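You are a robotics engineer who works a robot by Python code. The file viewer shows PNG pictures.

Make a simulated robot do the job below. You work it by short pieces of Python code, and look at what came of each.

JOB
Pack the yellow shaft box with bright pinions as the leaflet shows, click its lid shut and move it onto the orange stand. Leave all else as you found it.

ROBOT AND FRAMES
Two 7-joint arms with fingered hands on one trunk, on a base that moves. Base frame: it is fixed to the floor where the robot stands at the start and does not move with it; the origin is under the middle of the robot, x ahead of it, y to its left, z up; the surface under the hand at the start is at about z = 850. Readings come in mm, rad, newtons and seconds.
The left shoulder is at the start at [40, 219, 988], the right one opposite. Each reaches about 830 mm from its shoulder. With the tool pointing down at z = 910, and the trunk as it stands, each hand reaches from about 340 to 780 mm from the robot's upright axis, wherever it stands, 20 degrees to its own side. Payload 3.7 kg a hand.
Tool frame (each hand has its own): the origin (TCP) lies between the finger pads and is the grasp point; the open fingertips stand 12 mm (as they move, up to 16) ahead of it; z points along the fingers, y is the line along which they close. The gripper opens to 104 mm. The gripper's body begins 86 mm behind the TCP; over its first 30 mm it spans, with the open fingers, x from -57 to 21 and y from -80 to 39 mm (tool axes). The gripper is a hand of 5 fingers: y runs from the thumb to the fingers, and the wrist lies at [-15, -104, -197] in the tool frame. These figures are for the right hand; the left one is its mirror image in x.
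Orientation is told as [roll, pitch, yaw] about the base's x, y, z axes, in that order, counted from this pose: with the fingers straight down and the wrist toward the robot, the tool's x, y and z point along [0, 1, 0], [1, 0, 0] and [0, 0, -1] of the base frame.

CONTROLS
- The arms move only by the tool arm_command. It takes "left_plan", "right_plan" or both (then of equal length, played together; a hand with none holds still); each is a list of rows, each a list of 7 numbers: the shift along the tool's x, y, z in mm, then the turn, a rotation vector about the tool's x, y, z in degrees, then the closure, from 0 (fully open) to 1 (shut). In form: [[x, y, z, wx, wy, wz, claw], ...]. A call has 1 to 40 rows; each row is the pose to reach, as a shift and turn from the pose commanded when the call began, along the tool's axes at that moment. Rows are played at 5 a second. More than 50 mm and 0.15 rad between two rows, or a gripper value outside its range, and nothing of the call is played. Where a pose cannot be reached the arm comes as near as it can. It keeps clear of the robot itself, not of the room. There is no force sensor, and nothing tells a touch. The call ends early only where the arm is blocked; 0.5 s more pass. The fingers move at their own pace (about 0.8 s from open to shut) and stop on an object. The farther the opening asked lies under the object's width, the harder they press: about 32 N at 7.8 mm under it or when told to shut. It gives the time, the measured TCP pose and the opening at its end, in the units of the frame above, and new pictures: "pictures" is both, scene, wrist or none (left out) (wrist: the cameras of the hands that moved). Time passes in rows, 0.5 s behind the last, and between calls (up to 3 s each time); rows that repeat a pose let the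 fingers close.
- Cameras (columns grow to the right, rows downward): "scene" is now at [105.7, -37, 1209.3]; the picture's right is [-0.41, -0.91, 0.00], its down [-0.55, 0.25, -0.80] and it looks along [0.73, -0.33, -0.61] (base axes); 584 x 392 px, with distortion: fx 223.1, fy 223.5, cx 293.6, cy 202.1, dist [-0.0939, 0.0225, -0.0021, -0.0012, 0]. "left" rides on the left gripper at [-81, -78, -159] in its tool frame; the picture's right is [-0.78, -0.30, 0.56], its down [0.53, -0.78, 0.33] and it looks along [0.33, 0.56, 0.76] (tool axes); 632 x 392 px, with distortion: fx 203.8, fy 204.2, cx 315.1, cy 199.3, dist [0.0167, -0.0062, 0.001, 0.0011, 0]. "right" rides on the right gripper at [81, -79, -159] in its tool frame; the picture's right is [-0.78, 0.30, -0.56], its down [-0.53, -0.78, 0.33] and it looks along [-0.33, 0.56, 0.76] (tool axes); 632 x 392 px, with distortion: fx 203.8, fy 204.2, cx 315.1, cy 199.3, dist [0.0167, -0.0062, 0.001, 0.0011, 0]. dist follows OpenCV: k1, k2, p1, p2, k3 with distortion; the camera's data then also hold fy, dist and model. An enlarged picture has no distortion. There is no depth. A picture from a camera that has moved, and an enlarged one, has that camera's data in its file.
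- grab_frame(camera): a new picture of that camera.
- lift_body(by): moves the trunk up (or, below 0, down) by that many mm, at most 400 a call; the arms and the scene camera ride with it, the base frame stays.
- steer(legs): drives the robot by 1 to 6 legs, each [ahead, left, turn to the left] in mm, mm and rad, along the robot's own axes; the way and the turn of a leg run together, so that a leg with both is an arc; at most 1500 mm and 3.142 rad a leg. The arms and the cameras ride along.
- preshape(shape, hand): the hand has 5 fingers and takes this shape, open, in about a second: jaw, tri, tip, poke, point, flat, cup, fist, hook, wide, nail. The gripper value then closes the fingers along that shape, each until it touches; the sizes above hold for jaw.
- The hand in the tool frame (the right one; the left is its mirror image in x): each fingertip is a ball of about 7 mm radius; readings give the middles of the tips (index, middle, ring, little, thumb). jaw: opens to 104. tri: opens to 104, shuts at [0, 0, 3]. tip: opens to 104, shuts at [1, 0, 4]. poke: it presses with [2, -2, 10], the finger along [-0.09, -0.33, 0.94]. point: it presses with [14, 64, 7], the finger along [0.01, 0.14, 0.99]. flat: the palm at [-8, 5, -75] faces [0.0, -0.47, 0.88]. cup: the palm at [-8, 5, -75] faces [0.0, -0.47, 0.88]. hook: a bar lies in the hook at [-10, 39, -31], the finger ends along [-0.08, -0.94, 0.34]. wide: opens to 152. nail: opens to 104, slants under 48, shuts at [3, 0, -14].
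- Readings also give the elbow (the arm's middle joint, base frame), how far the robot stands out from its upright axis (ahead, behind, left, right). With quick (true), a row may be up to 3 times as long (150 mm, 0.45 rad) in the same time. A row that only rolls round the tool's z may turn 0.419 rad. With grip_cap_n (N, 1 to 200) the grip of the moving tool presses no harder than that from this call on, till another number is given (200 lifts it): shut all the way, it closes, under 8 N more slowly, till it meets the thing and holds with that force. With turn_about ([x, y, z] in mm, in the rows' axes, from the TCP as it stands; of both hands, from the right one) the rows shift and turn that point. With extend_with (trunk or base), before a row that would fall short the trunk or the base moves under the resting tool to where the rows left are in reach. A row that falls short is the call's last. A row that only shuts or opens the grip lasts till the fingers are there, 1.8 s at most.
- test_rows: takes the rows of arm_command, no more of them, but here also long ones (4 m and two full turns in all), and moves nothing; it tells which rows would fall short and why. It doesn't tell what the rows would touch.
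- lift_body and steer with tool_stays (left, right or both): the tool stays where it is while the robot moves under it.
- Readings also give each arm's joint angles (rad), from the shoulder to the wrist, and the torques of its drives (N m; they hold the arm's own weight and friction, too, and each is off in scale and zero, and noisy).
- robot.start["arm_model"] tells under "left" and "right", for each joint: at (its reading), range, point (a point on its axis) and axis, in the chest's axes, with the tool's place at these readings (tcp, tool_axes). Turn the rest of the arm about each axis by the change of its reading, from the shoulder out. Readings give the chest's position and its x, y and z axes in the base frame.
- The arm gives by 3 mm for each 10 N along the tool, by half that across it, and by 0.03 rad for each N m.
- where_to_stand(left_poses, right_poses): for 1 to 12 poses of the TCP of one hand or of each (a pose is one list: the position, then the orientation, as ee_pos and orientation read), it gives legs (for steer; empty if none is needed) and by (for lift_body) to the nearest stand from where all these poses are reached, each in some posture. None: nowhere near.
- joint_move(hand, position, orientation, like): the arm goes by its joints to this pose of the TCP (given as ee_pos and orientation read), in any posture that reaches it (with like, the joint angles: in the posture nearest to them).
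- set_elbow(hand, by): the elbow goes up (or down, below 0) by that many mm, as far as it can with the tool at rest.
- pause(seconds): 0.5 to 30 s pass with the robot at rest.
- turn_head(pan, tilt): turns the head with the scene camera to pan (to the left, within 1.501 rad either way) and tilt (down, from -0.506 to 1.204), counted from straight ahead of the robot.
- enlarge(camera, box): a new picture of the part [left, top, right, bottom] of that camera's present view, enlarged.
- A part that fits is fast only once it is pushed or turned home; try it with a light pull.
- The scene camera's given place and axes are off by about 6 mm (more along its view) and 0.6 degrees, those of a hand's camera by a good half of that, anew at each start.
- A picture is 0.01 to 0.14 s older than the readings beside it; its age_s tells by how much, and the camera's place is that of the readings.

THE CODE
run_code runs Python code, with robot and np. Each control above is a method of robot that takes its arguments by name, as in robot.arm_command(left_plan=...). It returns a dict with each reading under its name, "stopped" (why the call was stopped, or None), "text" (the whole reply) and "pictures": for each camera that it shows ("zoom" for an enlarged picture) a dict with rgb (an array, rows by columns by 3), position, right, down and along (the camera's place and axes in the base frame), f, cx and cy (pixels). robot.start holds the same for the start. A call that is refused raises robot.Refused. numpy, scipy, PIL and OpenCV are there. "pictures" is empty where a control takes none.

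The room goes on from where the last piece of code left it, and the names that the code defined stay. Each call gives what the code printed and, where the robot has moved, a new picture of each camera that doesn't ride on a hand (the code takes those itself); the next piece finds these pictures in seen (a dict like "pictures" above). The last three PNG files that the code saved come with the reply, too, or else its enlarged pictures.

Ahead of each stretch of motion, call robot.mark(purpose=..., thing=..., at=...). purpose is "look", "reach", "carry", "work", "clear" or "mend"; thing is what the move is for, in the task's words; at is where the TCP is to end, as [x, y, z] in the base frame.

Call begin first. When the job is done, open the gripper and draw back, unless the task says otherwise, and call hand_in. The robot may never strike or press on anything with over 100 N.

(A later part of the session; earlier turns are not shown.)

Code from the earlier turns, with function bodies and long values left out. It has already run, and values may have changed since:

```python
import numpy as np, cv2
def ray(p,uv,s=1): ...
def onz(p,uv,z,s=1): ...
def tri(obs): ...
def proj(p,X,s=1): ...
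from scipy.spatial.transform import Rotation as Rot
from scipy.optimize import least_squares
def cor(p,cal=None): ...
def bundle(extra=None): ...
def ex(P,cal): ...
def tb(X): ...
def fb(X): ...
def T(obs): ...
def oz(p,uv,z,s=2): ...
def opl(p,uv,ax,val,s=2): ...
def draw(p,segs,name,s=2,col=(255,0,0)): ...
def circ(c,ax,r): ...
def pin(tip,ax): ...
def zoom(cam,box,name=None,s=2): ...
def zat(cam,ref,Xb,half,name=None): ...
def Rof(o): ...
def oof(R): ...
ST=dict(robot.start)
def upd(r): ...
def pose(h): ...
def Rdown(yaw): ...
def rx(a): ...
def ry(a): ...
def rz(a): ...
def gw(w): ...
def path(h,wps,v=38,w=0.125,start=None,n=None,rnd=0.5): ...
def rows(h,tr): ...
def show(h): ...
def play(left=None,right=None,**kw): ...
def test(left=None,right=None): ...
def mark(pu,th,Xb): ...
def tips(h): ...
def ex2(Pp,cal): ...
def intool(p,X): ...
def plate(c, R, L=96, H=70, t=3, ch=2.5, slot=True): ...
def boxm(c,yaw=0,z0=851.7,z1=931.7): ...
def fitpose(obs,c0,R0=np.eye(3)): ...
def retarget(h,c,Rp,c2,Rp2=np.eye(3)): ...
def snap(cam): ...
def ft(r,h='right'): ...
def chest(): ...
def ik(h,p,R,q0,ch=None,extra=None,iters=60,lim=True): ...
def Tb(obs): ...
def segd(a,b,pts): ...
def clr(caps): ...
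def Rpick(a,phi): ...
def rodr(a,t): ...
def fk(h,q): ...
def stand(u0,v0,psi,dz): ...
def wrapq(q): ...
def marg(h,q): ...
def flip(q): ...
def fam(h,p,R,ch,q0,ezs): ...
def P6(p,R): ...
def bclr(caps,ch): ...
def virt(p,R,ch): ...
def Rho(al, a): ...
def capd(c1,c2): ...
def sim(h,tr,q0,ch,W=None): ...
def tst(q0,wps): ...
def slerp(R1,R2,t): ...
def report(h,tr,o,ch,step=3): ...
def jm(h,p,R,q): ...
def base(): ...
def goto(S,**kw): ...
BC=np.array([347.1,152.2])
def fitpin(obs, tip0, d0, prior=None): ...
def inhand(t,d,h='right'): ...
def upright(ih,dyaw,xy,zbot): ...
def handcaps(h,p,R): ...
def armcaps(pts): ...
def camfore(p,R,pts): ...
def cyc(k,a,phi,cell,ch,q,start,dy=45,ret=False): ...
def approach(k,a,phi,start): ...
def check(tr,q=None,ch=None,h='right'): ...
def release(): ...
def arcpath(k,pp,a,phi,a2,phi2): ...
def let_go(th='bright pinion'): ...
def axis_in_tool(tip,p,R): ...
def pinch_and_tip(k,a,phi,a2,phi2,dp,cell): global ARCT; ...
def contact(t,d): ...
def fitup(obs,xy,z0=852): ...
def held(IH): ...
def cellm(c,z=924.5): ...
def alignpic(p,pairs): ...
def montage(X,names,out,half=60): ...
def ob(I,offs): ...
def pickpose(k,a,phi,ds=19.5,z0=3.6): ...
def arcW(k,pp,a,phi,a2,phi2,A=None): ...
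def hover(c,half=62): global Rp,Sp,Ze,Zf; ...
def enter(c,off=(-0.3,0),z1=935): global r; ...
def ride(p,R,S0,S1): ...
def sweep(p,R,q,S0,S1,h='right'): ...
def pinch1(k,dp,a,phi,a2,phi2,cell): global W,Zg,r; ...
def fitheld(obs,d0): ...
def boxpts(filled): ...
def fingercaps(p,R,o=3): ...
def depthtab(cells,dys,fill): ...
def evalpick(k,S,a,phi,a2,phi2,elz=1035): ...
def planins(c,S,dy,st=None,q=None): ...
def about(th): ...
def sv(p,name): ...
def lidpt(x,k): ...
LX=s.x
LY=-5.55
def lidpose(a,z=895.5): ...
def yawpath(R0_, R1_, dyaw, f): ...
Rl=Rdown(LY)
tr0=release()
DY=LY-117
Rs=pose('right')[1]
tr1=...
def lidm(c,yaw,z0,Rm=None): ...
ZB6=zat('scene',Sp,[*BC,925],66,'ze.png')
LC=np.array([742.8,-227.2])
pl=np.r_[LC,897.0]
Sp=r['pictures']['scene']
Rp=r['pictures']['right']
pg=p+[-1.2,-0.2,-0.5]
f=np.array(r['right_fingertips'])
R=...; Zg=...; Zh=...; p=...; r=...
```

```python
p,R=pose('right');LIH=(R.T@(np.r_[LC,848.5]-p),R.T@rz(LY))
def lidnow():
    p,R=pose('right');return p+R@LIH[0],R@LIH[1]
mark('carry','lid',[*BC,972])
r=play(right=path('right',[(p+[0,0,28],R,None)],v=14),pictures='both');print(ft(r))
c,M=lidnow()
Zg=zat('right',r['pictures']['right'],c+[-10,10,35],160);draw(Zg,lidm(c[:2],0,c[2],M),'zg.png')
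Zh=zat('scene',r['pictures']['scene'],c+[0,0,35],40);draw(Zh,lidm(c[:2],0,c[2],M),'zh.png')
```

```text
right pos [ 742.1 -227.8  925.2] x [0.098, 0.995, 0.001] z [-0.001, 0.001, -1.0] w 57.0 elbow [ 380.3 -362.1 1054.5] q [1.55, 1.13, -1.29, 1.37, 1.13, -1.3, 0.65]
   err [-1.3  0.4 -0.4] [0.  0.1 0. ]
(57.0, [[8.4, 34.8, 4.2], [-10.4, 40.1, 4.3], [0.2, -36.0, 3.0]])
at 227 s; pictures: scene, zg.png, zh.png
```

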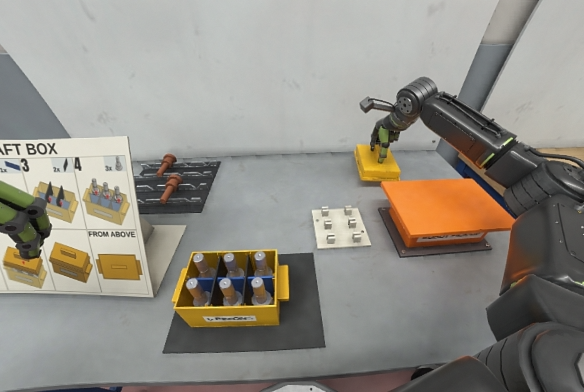

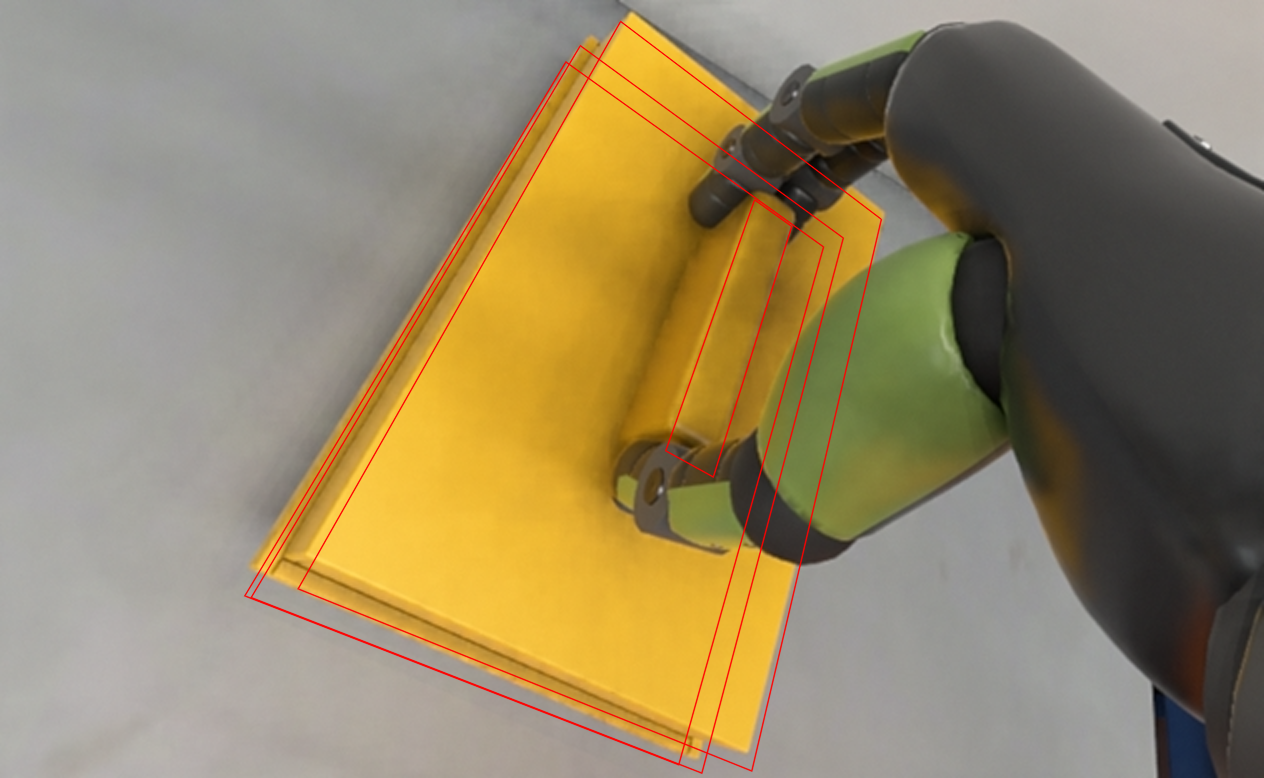

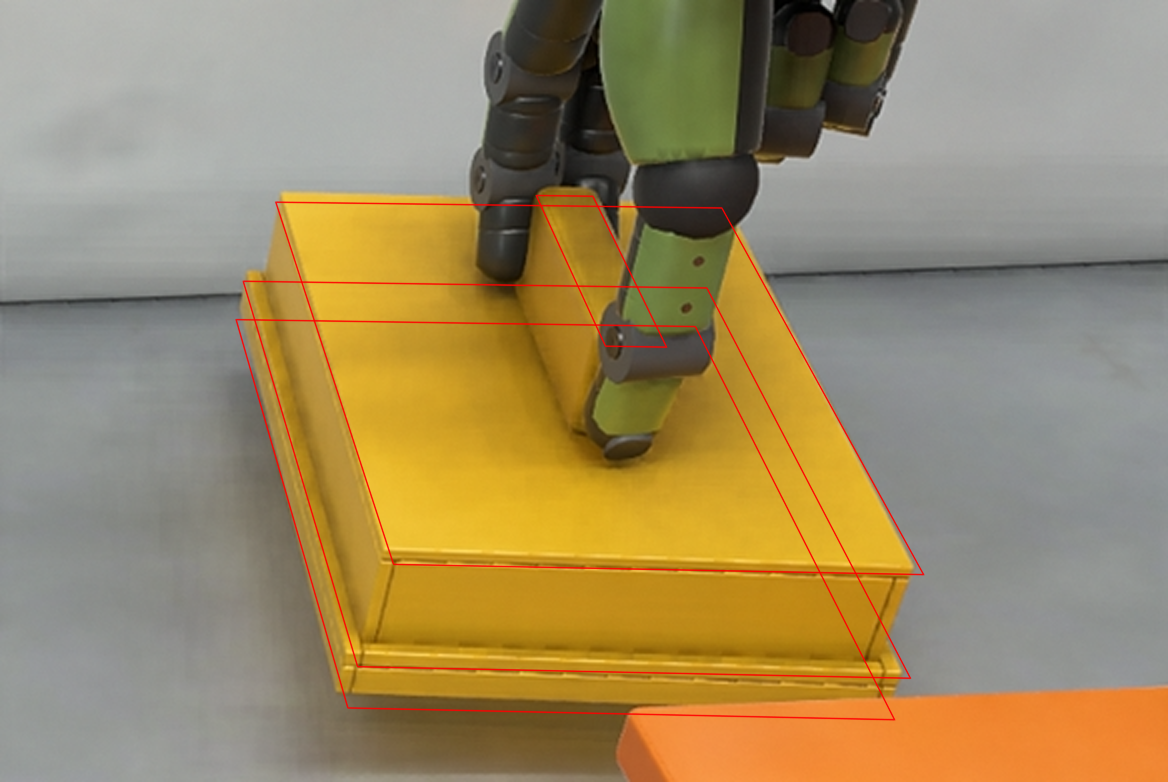

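```python
def lidloc(k):
    x=LX.copy();x[:4]=0;return lidpt(x,k)
def fitlid(obs,c0,M0):
    def un(x): return x[:3],Rot.from_rotvec(np.radians(x[3:])).as_matrix()@M0
    def f(x):
        c,M=un(x);return np.concatenate([proj(cor(p_),fb(c+M@lidloc(k)),2)[0]-uv for p_,L_ in obs for k,uv in L_])
    s=least_squares(f,np.r_[c0,0.01,0.01,0.01],loss='soft_l1',f_scale=2);c,M=un(s.x)
    print('lid',c,'rpy',np.round(Rot.from_matrix(M).as_euler('xyz',degrees=True),2).tolist(),'res',np.round(s.fun).astype(int).tolist());return c,M
obs=[(Zg,[((1,1,'t'),(630,12)),((1,-1,'t'),(886,213)),((-1,1,'t'),(306,553)),((-1,-1,'t'),(749,753)),((1,1,'s'),(590,36)),((-1,-1,'s'),(700,758))]),
(Zh,[((1,1,'t'),(282,192)),((-1,1,'t'),(384,550)),((-1,-1,'t'),(913,567)),((1,1,'s'),(248,271)),((-1,1,'f'),(337,692)),((-1,-1,'s'),(901,660))])]
c,M=fitlid(obs,*lidnow())
p,R=pose('right');LIH=(R.T@(c-p),R.T@M);print(LIH[0])
def lidto(c,yaw=90):
    R=rz(yaw)@LIH[1].T;return np.array(c)-R@LIH[0],R
pb,Rb=lidto([*BC,965]);print(pb)
tr=path('right',[(p+[0,12,32],None,None),(p+[-25,90,85],rz(10)@R,None),([520,30,1025],slerp(R,Rb,0.58),None),(pb+[30,-24,8],slerp(R,Rb,0.95),None),(pb,Rb,None)],v=34)
check(tr)
# lid corners against the stand's top and the pinion tips
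print([int(min((x[0]+x[1]@(LIH[0]+LIH[1]@lidloc((i,j,'f'))))[2] for i in(1,-1) for j in (1,-1))) for x in tr]);print([np.round(x[0][:2]).astype(int).tolist() for x in tr])
```

```text
lid [ 745.3 -227.4  876.3] rpy [-0.1, 0.13, -6.67] res [1, 1, 1, 1, 1, 3, 2, 0, 1, 2, 1, -1, -3, 0, -2, 0, -1, -2, -1, 0, 0, 1, -2, 8]
[ 0.7  3.2 48.9]
[ 348.   149.  1013.9]
n 20 arm 189@0 hand 72@0 err 0.000 marg 0.38 q4min 1.36 elz 1056-1094 tops 84 cf 44 body 65
[889, 913, 931, 949, 961, 963, 965, 967, 969, 971, 972, 974, 975, 975, 974, 974, 973, 971, 967, 965]
[[742, -223], [739, -207], [731, -181], [723, -155], [709, -131], [684, -110], [660, -89], [635, -68], [610, -47], [585, -25], [560, -4], [536, 17], [510, 37], [483, 55], [456, 73], [429, 91], [402, 109], [375, 128], [357, 142], [348, 149]]
at 227 s; pictures: none, as the robot has not moved
```

```python
r=play(right=tr,pictures='both');print(ft(r))
def lidlook(n=''):
    global Zg,Zh,Sp,Rp
    Sp=r['pictures']['scene'];Rp=r['pictures']['right'];c,M=lidnow();print(c,np.round(Rot.from_matrix(M).as_euler('xyz',degrees=True),2).tolist())
    Zh=zat('scene',Sp,[*BC,930],80);draw(Zh,lidm(c[:2],0,c[2],M)[:2]+boxm(BC)[:1],'zh.png')
    Zg=zat('right',Rp,c+[-15,-15,10],165);draw(Zg,lidm(c[:2],0,c[2],M)[:2]+boxm(BC)[:1],'zg.png')
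lidlook()
```

```text
right pos [ 346.8  147.4 1012.6] x [-1.0, -0.024, 0.0] z [-0.0, 0.001, -1.0] w 57.0 elbow [ 458.9 -211.5 1099.9] q [1.72, 0.58, -1.12, 2.15, 1.75, -1.34, 0.38]
   err [-1.2 -1.6 -1.3] [-0.  -0.2  0.3]
(57.0, [[8.9, 34.2, 3.9], [-9.5, 39.2, 3.4], [0.2, -36.0, 3.0]])
[346.  150.6 963.7] [-0.16, 0.01, 90.33]
at 232 s; pictures: scene, zh.png, zg.png
```

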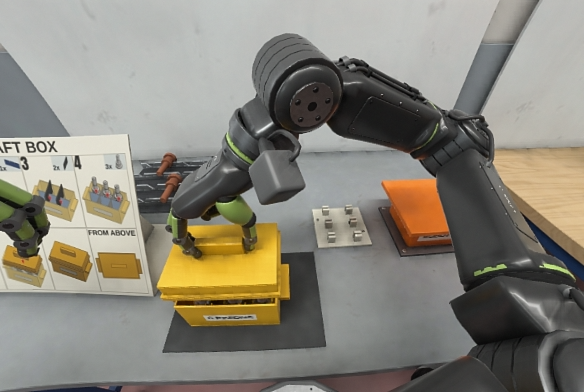

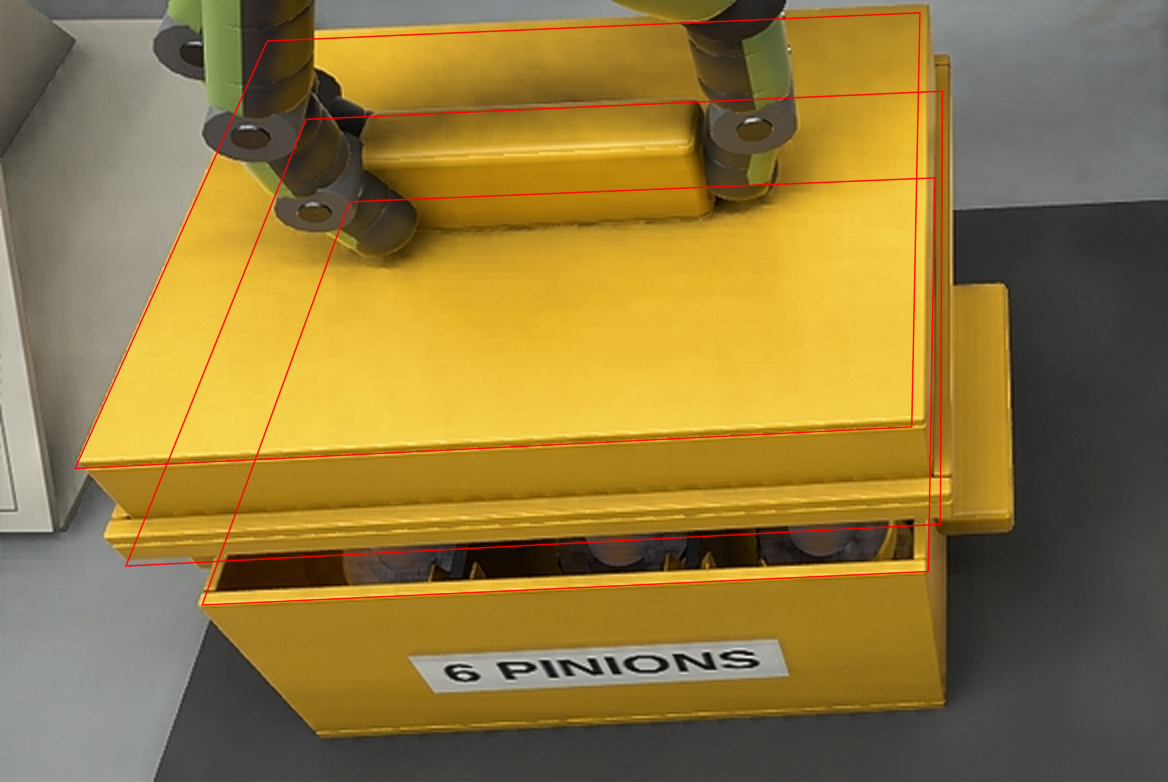

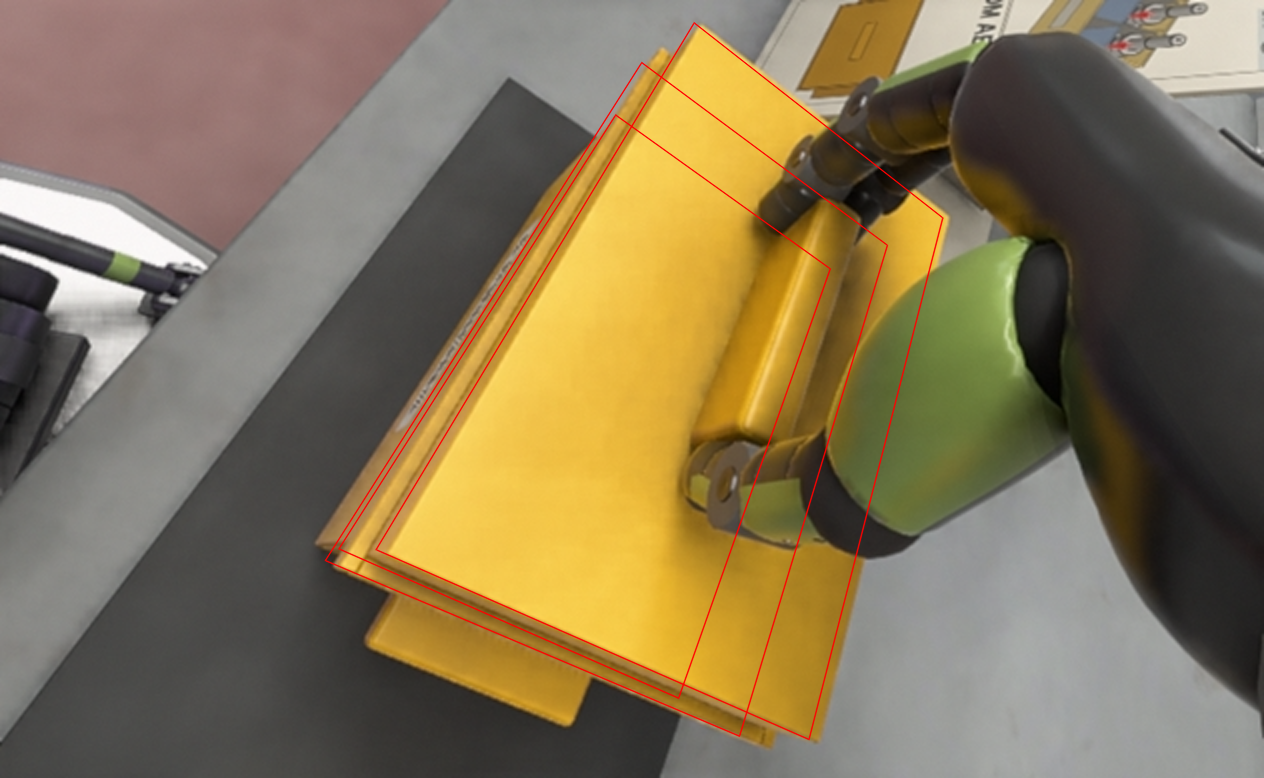

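```python
Lp=snap('left')
Zl=zat('left',Lp,[*BC,935],62,'zl.png');sv(Zh,'zh.png');sv(Zg,'zg.png')
```

```text
at 232 s; pictures: zl.png, zh.png, zg.png
```

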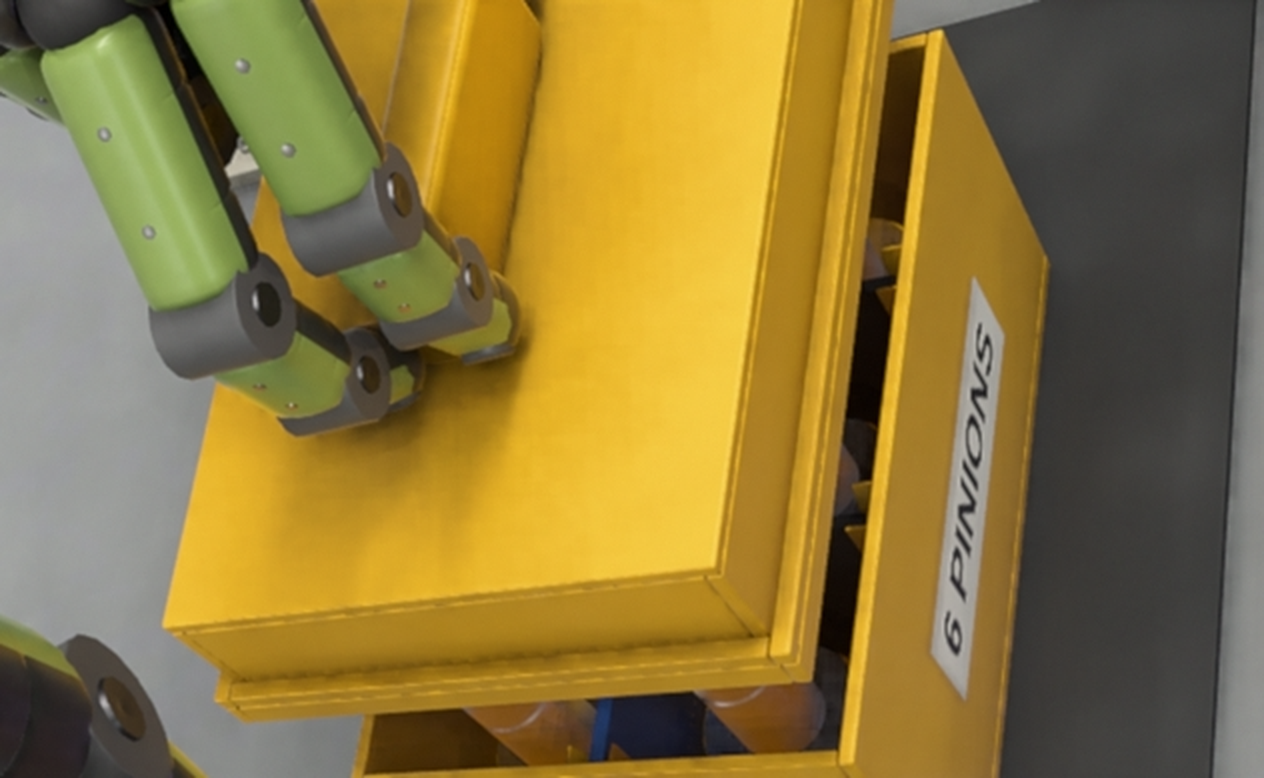

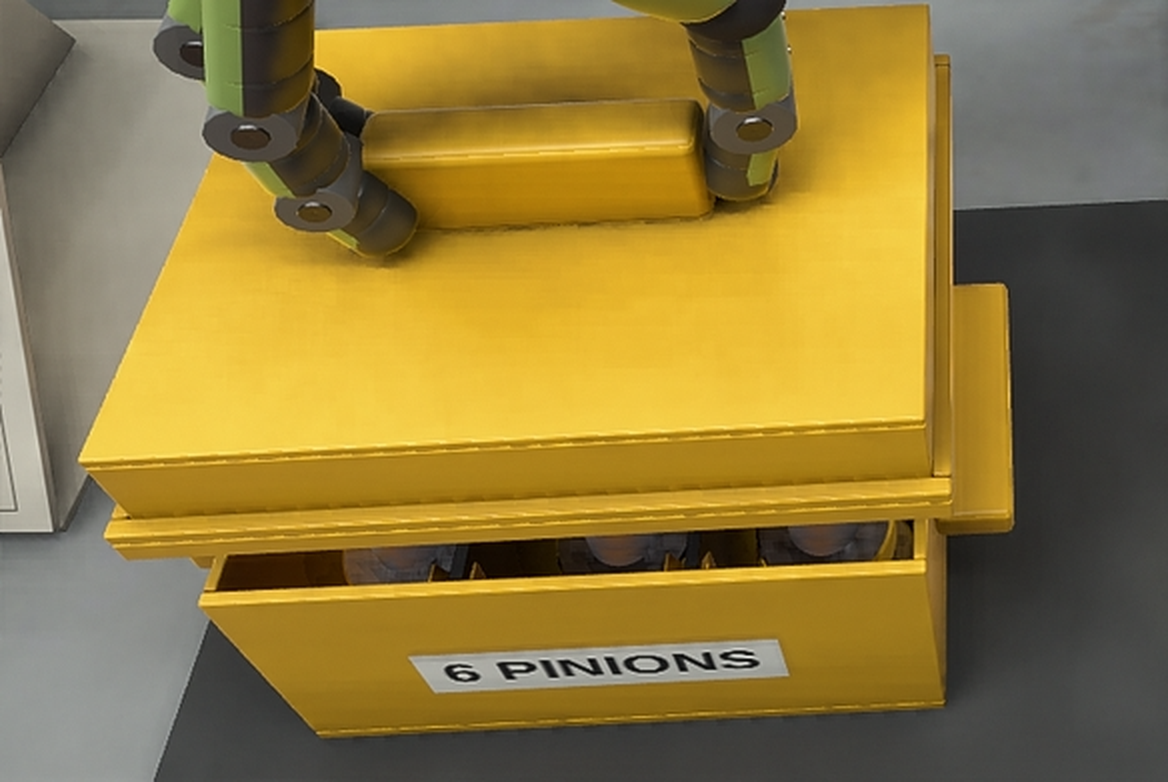

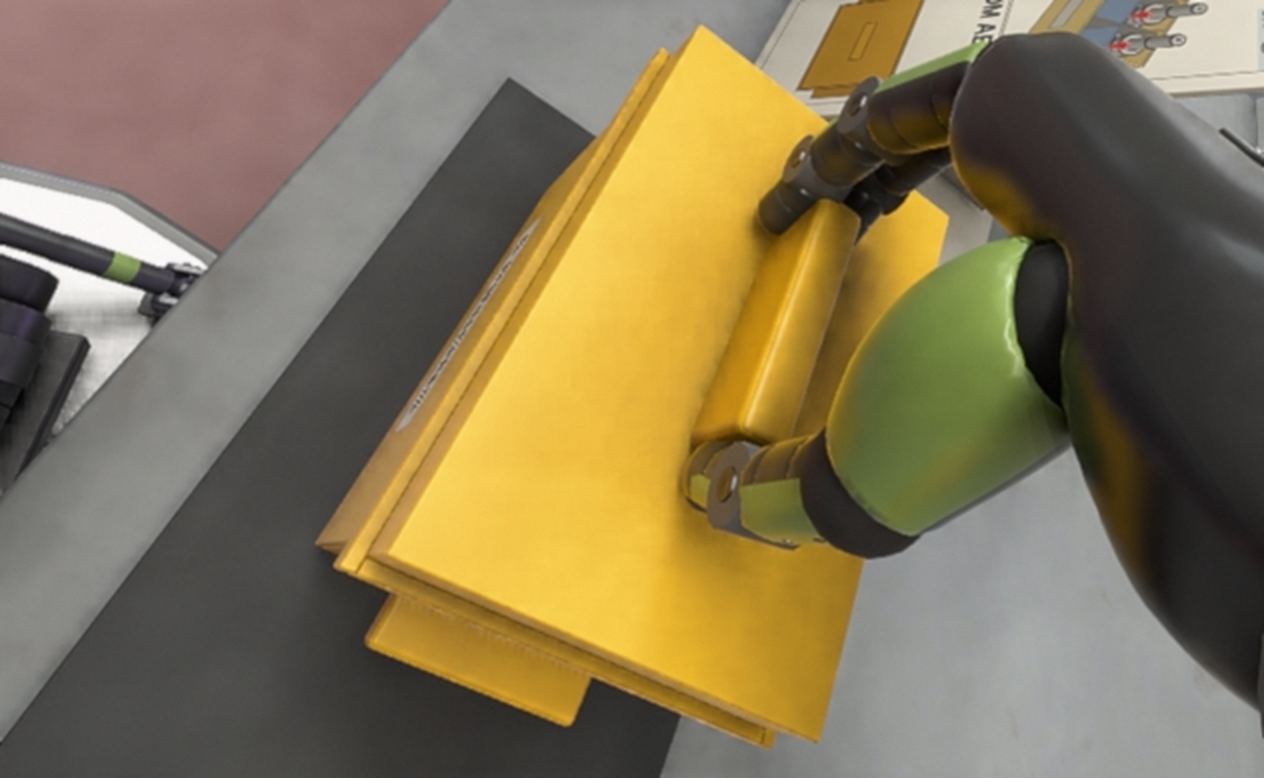

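```python
DIM0=np.array([77.3,52.3,80,33.5,3.4,10.5])
def locL(k,D):
    L,Wd,Hb,H,e,hs=D;sx,sy,t=k
    a,b,z={'t':(L,Wd,H),'f':(L+e,Wd+e,0),'s':(L+e,Wd+e,hs),'r':(L,Wd,Hb),'b':(L,Wd,0)}[t];return np.array([sx*a,sy*b,z])
def bundle(obs,c0,M0,D0=None,sd=1.0):
    # keys: (left+/right-, front+/back-, part); parts t,f,s: lid top, foot, skirt top; r,b: box rim, bottom
    D0=DIM0 if D0 is None else D0;n=len(obs);qs=[cor(p_) for p_,_ in obs]
    def f(x,sh=False):
        c=x[:3];M=Rot.from_rotvec(np.radians(x[3:6])).as_matrix()@M0;cb=np.r_[x[6:8],851.7];Mb=rz(90+x[8]);D=x[9:15];out=[]
        for i,(q,(p_,L_)) in enumerate(zip(qs,obs)):
            dx=x[15+6*i:21+6*i];Rc=Rot.from_rotvec(np.radians(dx[3:])).as_matrix();o=tb(q['position'])
            for k,uv in L_:
                X=(cb+Mb@locL(k,D)) if k[2] in 'rb' else c+M@locL(k,D)
                out+=list((proj(q,fb(o+Rc@(X-o-dx[:3])),2)[0]-uv)/1.2)
        if sh: return out
        for i in range(n): out+=list(x[15+6*i:18+6*i]/2.5)+list(x[18+6*i:21+6*i]/0.4)
        return np.array(out+list((D-D0)/sd))
    s=least_squares(f,np.r_[c0,.01,.01,.01,BC,.01,D0,np.zeros(6*n)+.01],loss='soft_l1',f_scale=1.5);x=s.x
    M=Rot.from_rotvec(np.radians(x[3:6])).as_matrix()@M0;e=Rot.from_matrix(M@rz(-90-x[8])).as_rotvec(degrees=True)
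    off=x[:3]-np.r_[x[6:8],851.7+x[11]]
    print('box',np.round(x[6:9],2).tolist(),'lid foot - rim centre',np.round(off,2).tolist(),'tilt/yaw',np.round(e,2).tolist(),'dims',np.round(x[9:15],1).tolist());print(np.round(np.array(f(x,True))*1.2).astype(int).tolist())
    return off,e,x[9:15],x[6:9]
obs=[(Zh,[((1,1,'t'),(79,460)),((-1,1,'t'),(924,420)),((-1,-1,'t'),(929,5)),((1,1,'s'),(105,535)),((1,1,'f'),(123,560)),((-1,1,'s'),(951,493)),((-1,-1,'s'),(949,55)),((-1,1,'f'),(952,517)),((1,1,'r'),(199,606)),((-1,1,'r'),(925,572)),((1,1,'b'),(321,738)),((-1,1,'b'),(945,706))]),
(Zl,[((1,-1,'t'),(163,626)),((1,1,'t'),(718,566)),((1,1,'f'),(811,682)),((1,-1,'f'),(243,722)),((1,-1,'s'),(215,701)),((-1,1,'r'),(941,30)),((-1,1,'b'),(1050,262)),((1,1,'r'),(854,764))]),
(Zg,[((1,1,'t'),(699,24)),((1,-1,'t'),(949,216)),((-1,1,'t'),(386,553)),((-1,-1,'t'),(818,742)),((-1,-1,'s'),(773,747)),((-1,1,'b'),(316,544))])]
off,e,DIM,bx=bundle(obs,*lidnow())
```

```text
box [347.99, 153.07, 0.19] lid foot - rim centre [-0.28, -3.56, 33.9] tilt/yaw [0.3, -0.89, 0.34] dims [77.8, 52.4, 79.3, 33.1, 3.7, 10.0]
[0, 1, 1, 0, 0, 0, -1, 1, 2, -2, -1, 1, 0, 0, 1, 0, 0, -1, 0, -1, 0, 0, 0, 1, 0, 0, -2, 1, 1, -1, 0, 0, -1, -1, 1, 0, -1, 0, 0, 0, 0, 0, 0, 0, 0, 1, 0, -1, -1, 0, 0, 0]
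at 232 s; pictures: none, as the robot has not moved
```

```python
def lidcorr(off,e,h):
    c,M=lidnow();p,R=pose('right');Rc=Rot.from_rotvec(-np.radians(e)).as_matrix()
    c2=c-off+[0,0,h];return c2+Rc@(p-c),Rc@R
p1,R1=lidcorr(off,e,5)
r=play(right=path('right',[(p1+[0,0,14],R1,None),(p1,R1,None)],v=11),pictures='both');print(ft(r))
Sp=r['pictures']['scene'];Rp=r['pictures']['right'];c,M=lidnow()
Zh=zat('scene',Sp,[*BC,920],76,'zh.png');Zg=zat('right',Rp,c+[-15,-15,10],165,'zg.png');Zl=zat('left',Lp,[*BC+[-5,10],925],64,'zl.png')
```

```text
right pos [348.  152.6 985.9] x [-1.0, -0.015, 0.017] z [-0.017, -0.0, -1.0] w 57.0 elbow [ 460.1 -213.7 1084.9] q [1.66, 0.59, -1.16, 2.18, 1.68, -1.3, 0.4]
   err [0.2 1.3 2.2] [ 0.2  0.1 -0.2]
(57.0, [[8.9, 34.2, 3.9], [-9.5, 39.2, 3.4], [0.2, -36.0, 3.0]])
at 234 s; pictures: scene, zh.png, zg.png, zl.png
```

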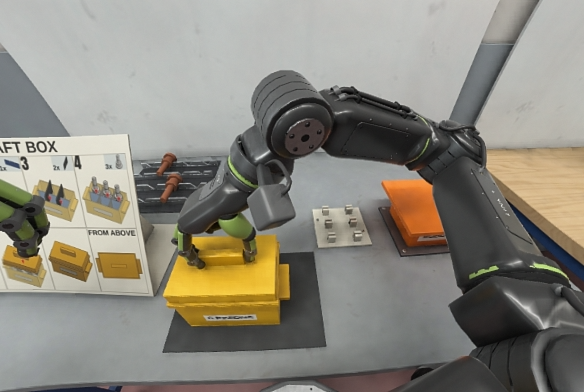

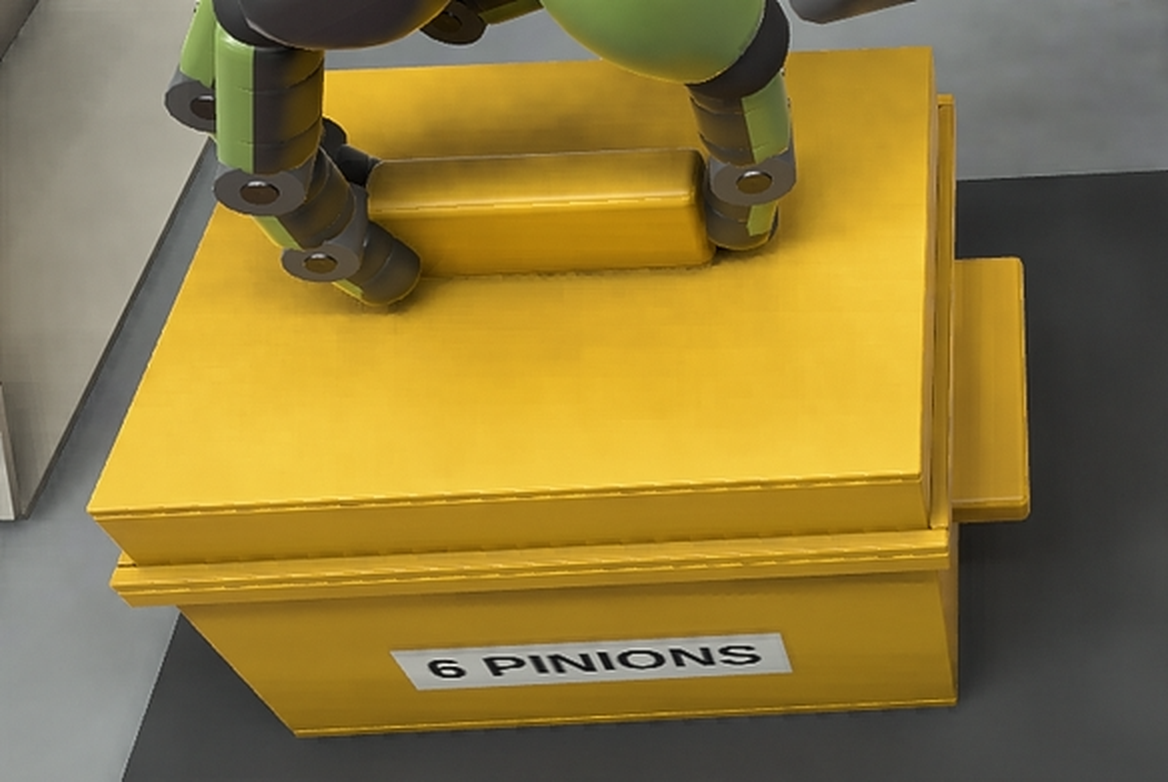

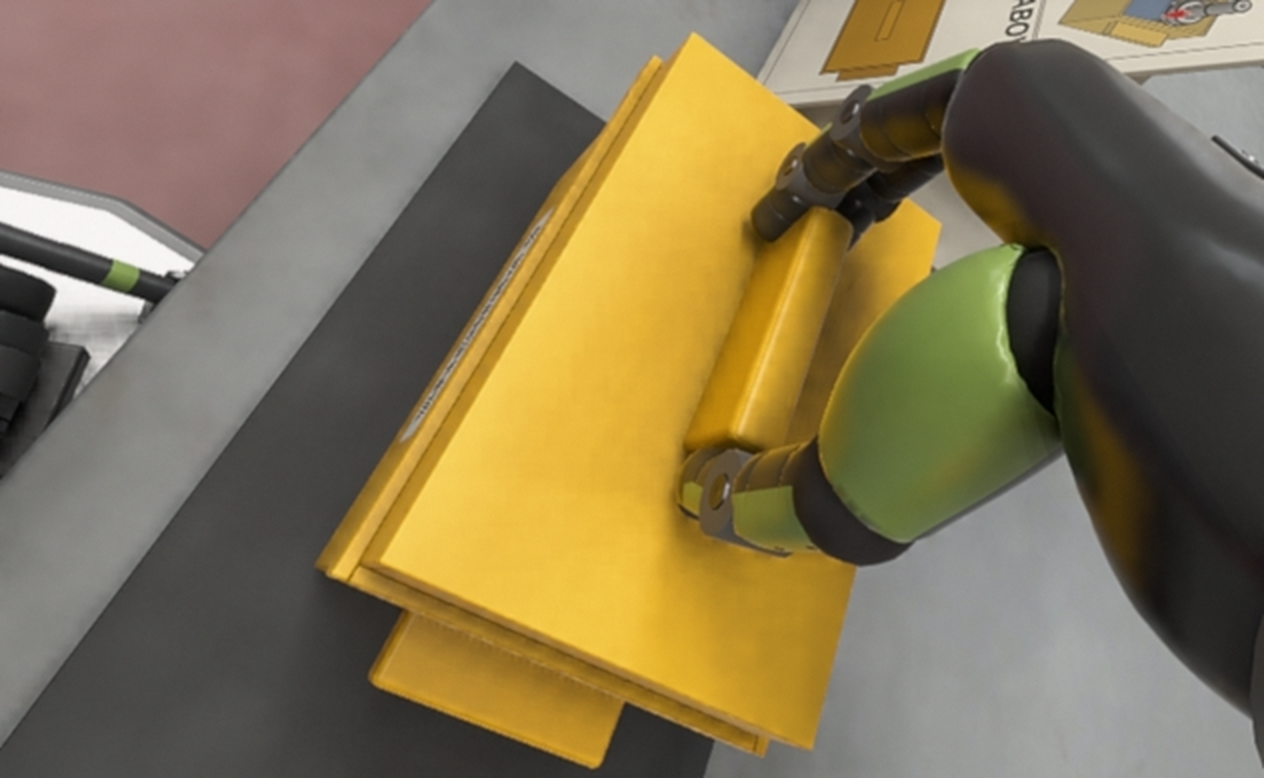

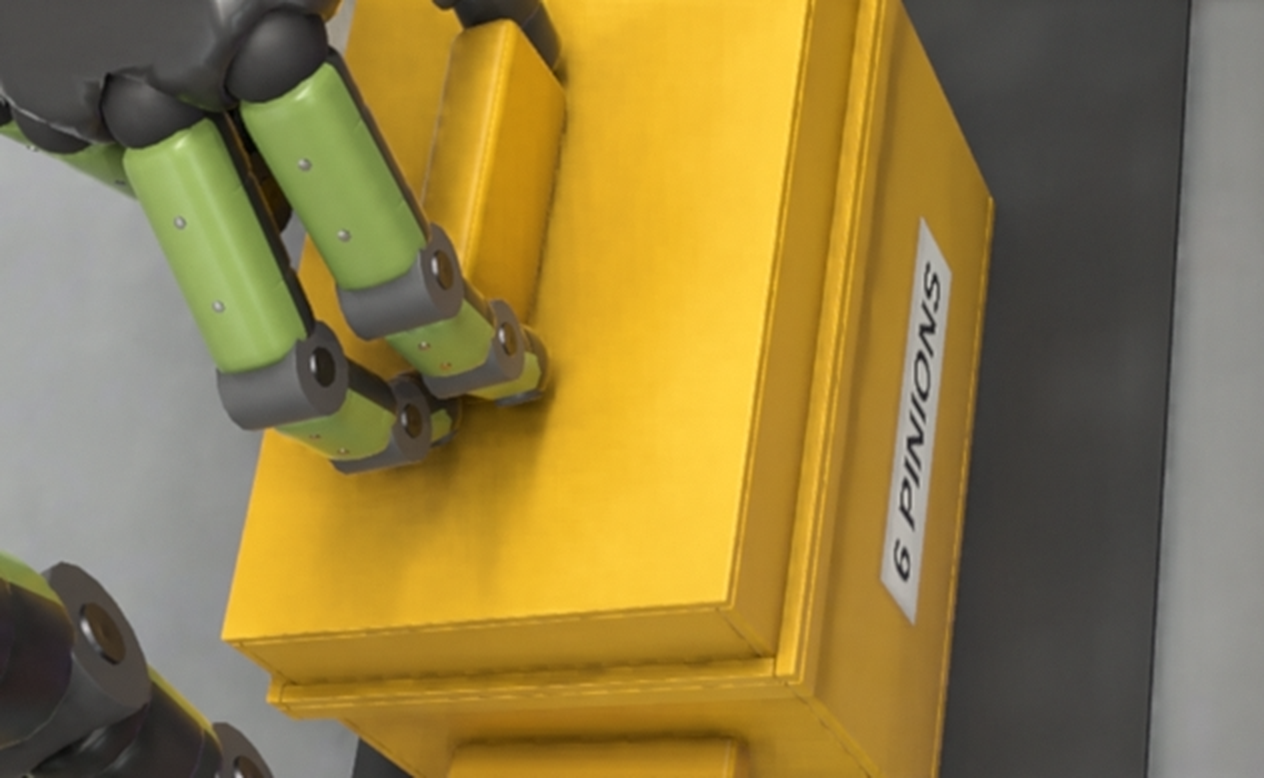

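```python
obsA=obs;poseA=None
FREE0={'l1':(295,190,905),'l2':(295,115,905),'l3':(295,115,890),'l4':(295,190,890),'tb':(380,56,915),'tf':(315,56,915)}
exA=[[('l1',(408,657)),('l2',(780,639)),('l3',(790,675)),('l4',(432,694)),('tb',(1006,284)),('tf',(1013,510))],
[('l2',(974,277)),('l3',(1005,338)),('l4',(966,701)),('l1',(931,655))],[('tf',(367,640)),('tb',(573,724))]]
EP=[[(p_,L_+e_) for (p_,L_),e_ in zip(obsA,exA)]]
def bundle2(EP,c0s):
    names=list(FREE0);ne=len(EP);cams=[(j,cor(p_),L_) for j,E in enumerate(EP) for p_,L_ in E];n=len(cams)
    i0=9+3*len(names);i1=i0+6*ne
    def f(x,sh=False):
        cb=np.r_[x[0:2],851.7];Mb=rz(90+x[2]);D=x[3:9];out=[]
        Ls=[(x[i0+6*j:i0+6*j+3],Rot.from_rotvec(np.radians(x[i0+6*j+3:i0+6*j+6])).as_matrix()@rz(90)) for j in range(ne)]
        for i,(j,q,L_) in enumerate(cams):
            dx=x[i1+6*i:i1+6*i+6];Rc=Rot.from_rotvec(np.radians(dx[3:])).as_matrix();o=tb(q['position'])
            Xs=[x[9+3*names.index(k):12+3*names.index(k)] if isinstance(k,str) else (cb+Mb@locL(k,D)) if k[2] in 'rb' else Ls[j][0]+Ls[j][1]@locL(k,D) for k,uv in L_]
            out+=list(((proj(q,fb(o+(np.array(Xs)-o-dx[:3])@Rc.T),2)-np.array([uv for k,uv in L_]))/1.2).ravel())
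        if sh: return out
        for i in range(n): out+=list(x[i1+6*i:i1+6*i+3]/2.5)+list(x[i1+6*i+3:i1+6*i+6]/0.4)
        return np.array(out+list((D-DIM)/1.0))
    x0=np.r_[BC,.01,DIM,np.array([FREE0[k] for k in names],float).ravel(),np.concatenate([np.r_[c,.01,.01,.01] for c in c0s]),np.zeros(6*n)+.01]
    s=least_squares(f,x0,loss='soft_l1',f_scale=1.5);x=s.x
    print('box',np.round(x[:3],2).tolist(),'dims',np.round(x[3:9],1).tolist(),{k:np.round(x[9+3*i:12+3*i],1).tolist() for i,k in enumerate(names)})
    for j in range(ne):
        y=x[i0+6*j:i0+6*j+6];off=y[:3]-np.r_[x[:2],851.7+x[5]];e=y[3:]-[0,0,x[2]];print('off',np.round(off,2).tolist(),'tilt/yaw',np.round(e,2).tolist())
    res=np.array(f(x,True))*1.2;print('rms',res.std().round(2),'max',np.abs(res).max().round(1))
    return off,e
EB=[(Zh,[((1,1,'t'),(87,511)),((-1,1,'t'),(920,473)),((-1,-1,'t'),(932,46)),((1,1,'s'),(109,581)),((1,1,'f'),(131,607)),((-1,1,'s'),(948,544)),((-1,-1,'s'),(953,94)),((-1,1,'f'),(949,568)),((1,1,'b'),(297,737)),((-1,1,'b'),(957,704)),('l1',(389,650)),('l2',(780,632)),('l3',(792,671)),('l4',(415,690)),('tb',(1022,258)),('tf',(1029,497))]),
(Zl,[((1,-1,'t'),(221,636)),((1,1,'t'),(727,601)),((1,-1,'f'),(291,719)),((1,-1,'s'),(266,699)),((-1,1,'b'),(995,201)),('l2',(922,217)),('l3',(952,273)),('l4',(914,625)),('l1',(880,580))]),
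(Zg,[((1,1,'t'),(693,32)),((1,-1,'t'),(941,224)),((-1,1,'t'),(379,561)),((-1,-1,'t'),(811,750)),((-1,-1,'s'),(765,756)),((-1,1,'b'),(316,566)),('tf',(370,675)),('tb',(599,766))])]
EP.append(EB)
off,e=bundle2(EP,[[347,149,965],[347,153,938]])
```

```text
box [348.31, 153.05, 0.13] dims [78.0, 52.5, 79.0, 33.0, 3.7, 10.3] {'l1': [295.3, 195.3, 899.8], 'l2': [295.6, 110.7, 899.2], 'l3': [295.5, 110.9, 877.5], 'l4': [294.8, 195.5, 878.9], 'tb': [380.8, 56.3, 908.2], 'tf': [314.5, 56.5, 917.6]}
off [-0.29, -3.63, 33.58] tilt/yaw [0.29, -0.81, 0.29]
off [0.01, 0.27, 4.85] tilt/yaw [-0.15, 0.19, -0.13]
rms 0.87 max 4.1
at 234 s; pictures: none, as the robot has not moved
```

```python
p,R=pose('right');P_H=p.copy();print(ST['right_joint torques'])
mark('work','lid',p-[0,0,13])
def lidpics():
    global Zg,Zh,Zl
    c,M=lidnow();Zh=zat('scene',Sp,[*BC,920],76,'zh.png');Zg=zat('right',r['pictures']['right'],c+[-15,-15,10],165,'zg.png');Zl=zat('left',Lp,[*BC+[-5,10],925],64,'zl.png')
r=play(right=[(p+[0,-0.2,-z],R,1.0) for z in(2,5,8,10.5,11.5)],pictures='wrist');print(ft(r),r['right_joint torques']);lidpics()
```

```text
[13.62, 0.53, 6.48, -1.43, -0.53, 0.88, -0.13]
right pos [347.8 151.6 974.8] x [-1.0, -0.014, 0.016] z [-0.016, 0.002, -1.0] w 57.1 elbow [ 458.7 -215.5 1075.1] q [1.64, 0.59, -1.17, 2.2, 1.66, -1.28, 0.4]
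   err [-0.2 -0.8  0.4] [ 0.1 -0.1 -0.1]
(57.1, [[7.5, 34.1, 3.6], [-9.5, 39.2, 3.4], [0.1, -36.5, 3.3]]) [12.09, 0.86, 4.9, -0.59, -0.38, 0.6, -0.06]
at 235 s; pictures: scene, zh.png, zg.png, zl.png
```

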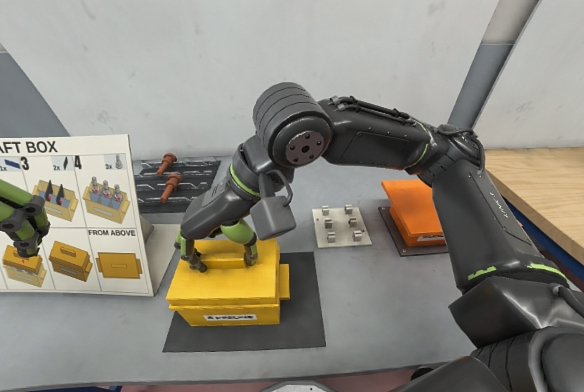

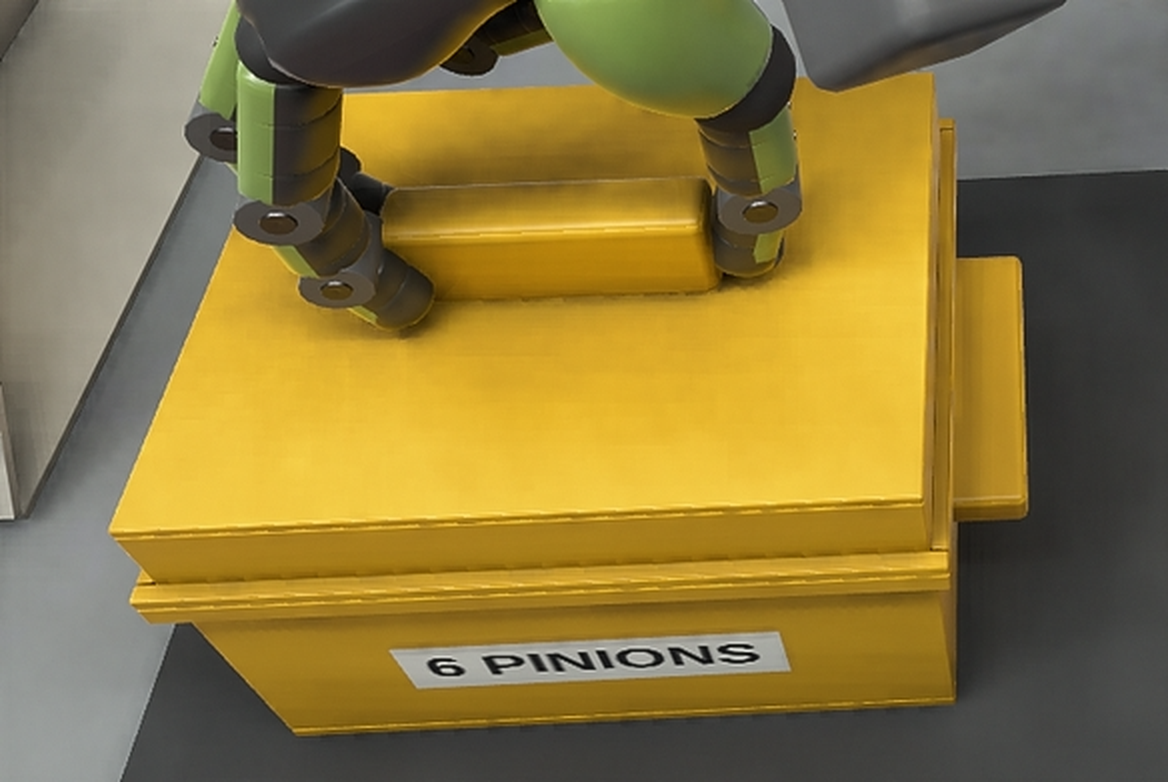

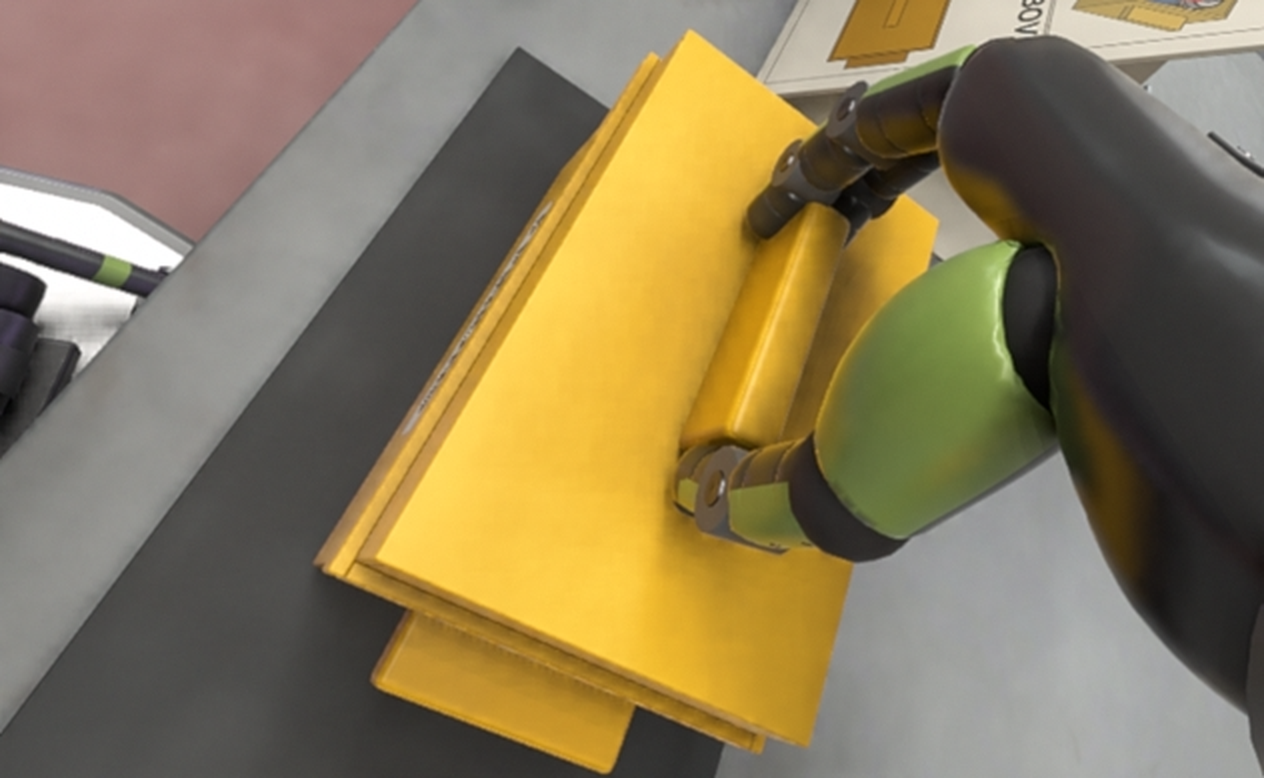

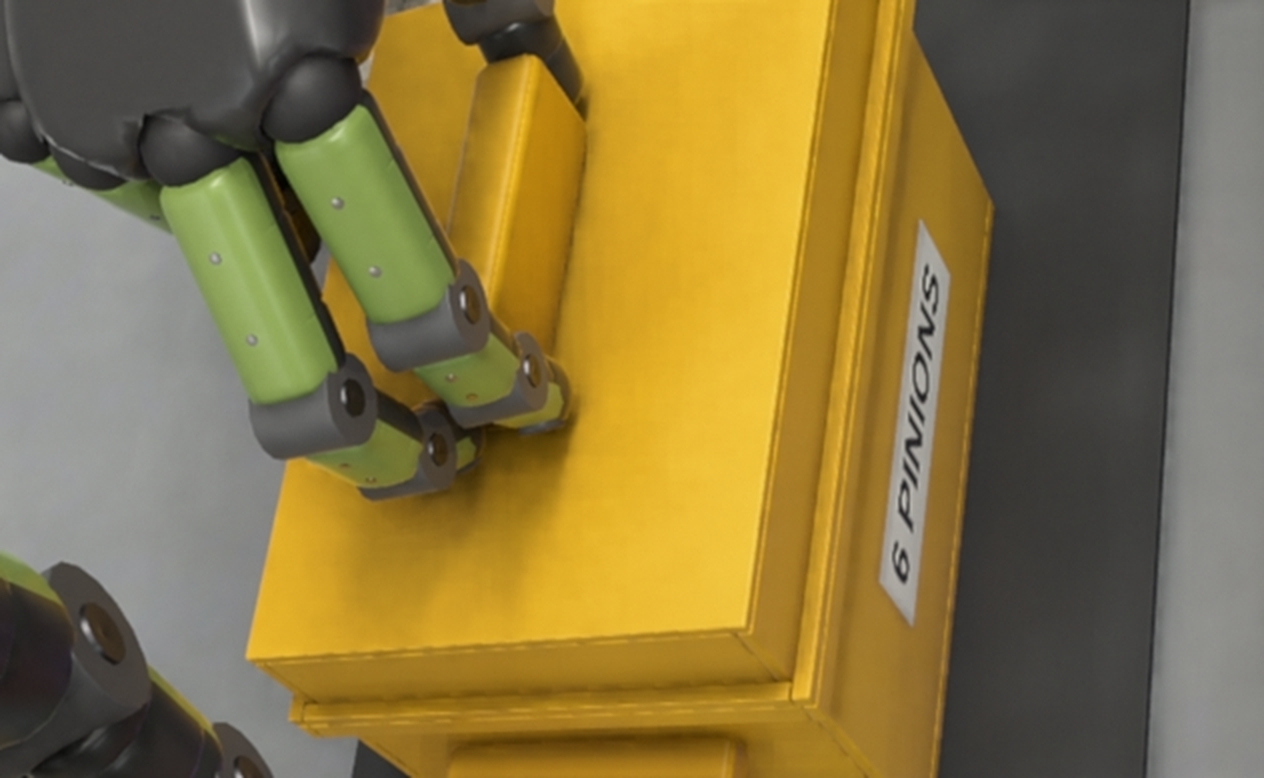

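```python
EC=[(Zh,[((1,1,'t'),(108,532)),((-1,1,'t'),(922,497)),((-1,-1,'t'),(933,72)),((1,1,'s'),(129,600)),((1,1,'f'),(150,624)),((-1,1,'s'),(949,566)),((-1,-1,'s'),(954,119)),((-1,1,'f'),(950,588)),((1,1,'b'),(296,736)),((-1,1,'b'),(956,702)),('l1',(388,649)),('l2',(779,631)),('l3',(791,670)),('l4',(414,689)),('tb',(1021,257)),('tf',(1028,496))]),
(Zl,[((1,-1,'t'),(246,657)),((1,1,'t'),(747,626)),((1,-1,'f'),(313,738)),((1,-1,'s'),(288,719)),((-1,1,'b'),(994,205)),('l2',(920,220)),('l3',(950,276)),('l4',(913,627)),('l1',(879,583))]),
(Zg,[((1,1,'t'),(689,29)),((1,-1,'t'),(938,221)),((-1,1,'t'),(375,558)),((-1,-1,'t'),(808,747)),((-1,-1,'s'),(762,753)),((-1,1,'b'),(314,563)),('tf',(372,678)),('tb',(611,773))])]
off,e=bundle2(EP+[EC],[[347,149,965],[347,153,938],[347,153,926]])
```

```text
box [348.22, 152.87, 0.14] dims [78.0, 52.5, 79.0, 33.1, 3.7, 10.4] {'l1': [295.3, 195.1, 899.8], 'l2': [295.5, 110.6, 899.2], 'l3': [295.4, 110.7, 877.6], 'l4': [294.7, 195.3, 878.9], 'tb': [380.9, 56.0, 907.8], 'tf': [314.3, 56.3, 917.7]}
off [-0.32, -3.65, 33.56] tilt/yaw [0.27, -0.81, 0.27]
off [-0.01, 0.24, 4.83] tilt/yaw [-0.17, 0.18, -0.15]
off [0.24, 0.35, -5.3] tilt/yaw [0.18, -0.06, -0.15]
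rms 0.88 max 4.4
at 235 s; pictures: none, as the robot has not moved
```

```python
p,R=pose('right')
mark('work','lid',p-[0,0,3])
r=play(right=[(p+[0,0,-z],R,1.0) for z in(3,6,9,12,13)],pictures='wrist');print(ft(r),r['right_joint torques']);lidpics()
```

```text
right pos [348.6 151.3 970.7] x [-1.0, -0.014, 0.01] z [-0.01, 0.008, -1.0] w 57.2 elbow [ 460.9 -213.9 1072.1] q [1.63, 0.6, -1.17, 2.2, 1.64, -1.28, 0.4]
   err [ 0.7 -0.3  8.9] [ 0.3 -0.3 -0. ]
(57.2, [[8.8, 34.4, 4.8], [-10.5, 40.7, 3.8], [0.1, -36.5, 3.3]]) [6.5, 0.6, -2.27, 1.04, -0.23, -1.14, -0.3]
at 236 s; pictures: scene, zh.png, zg.png, zl.png
```

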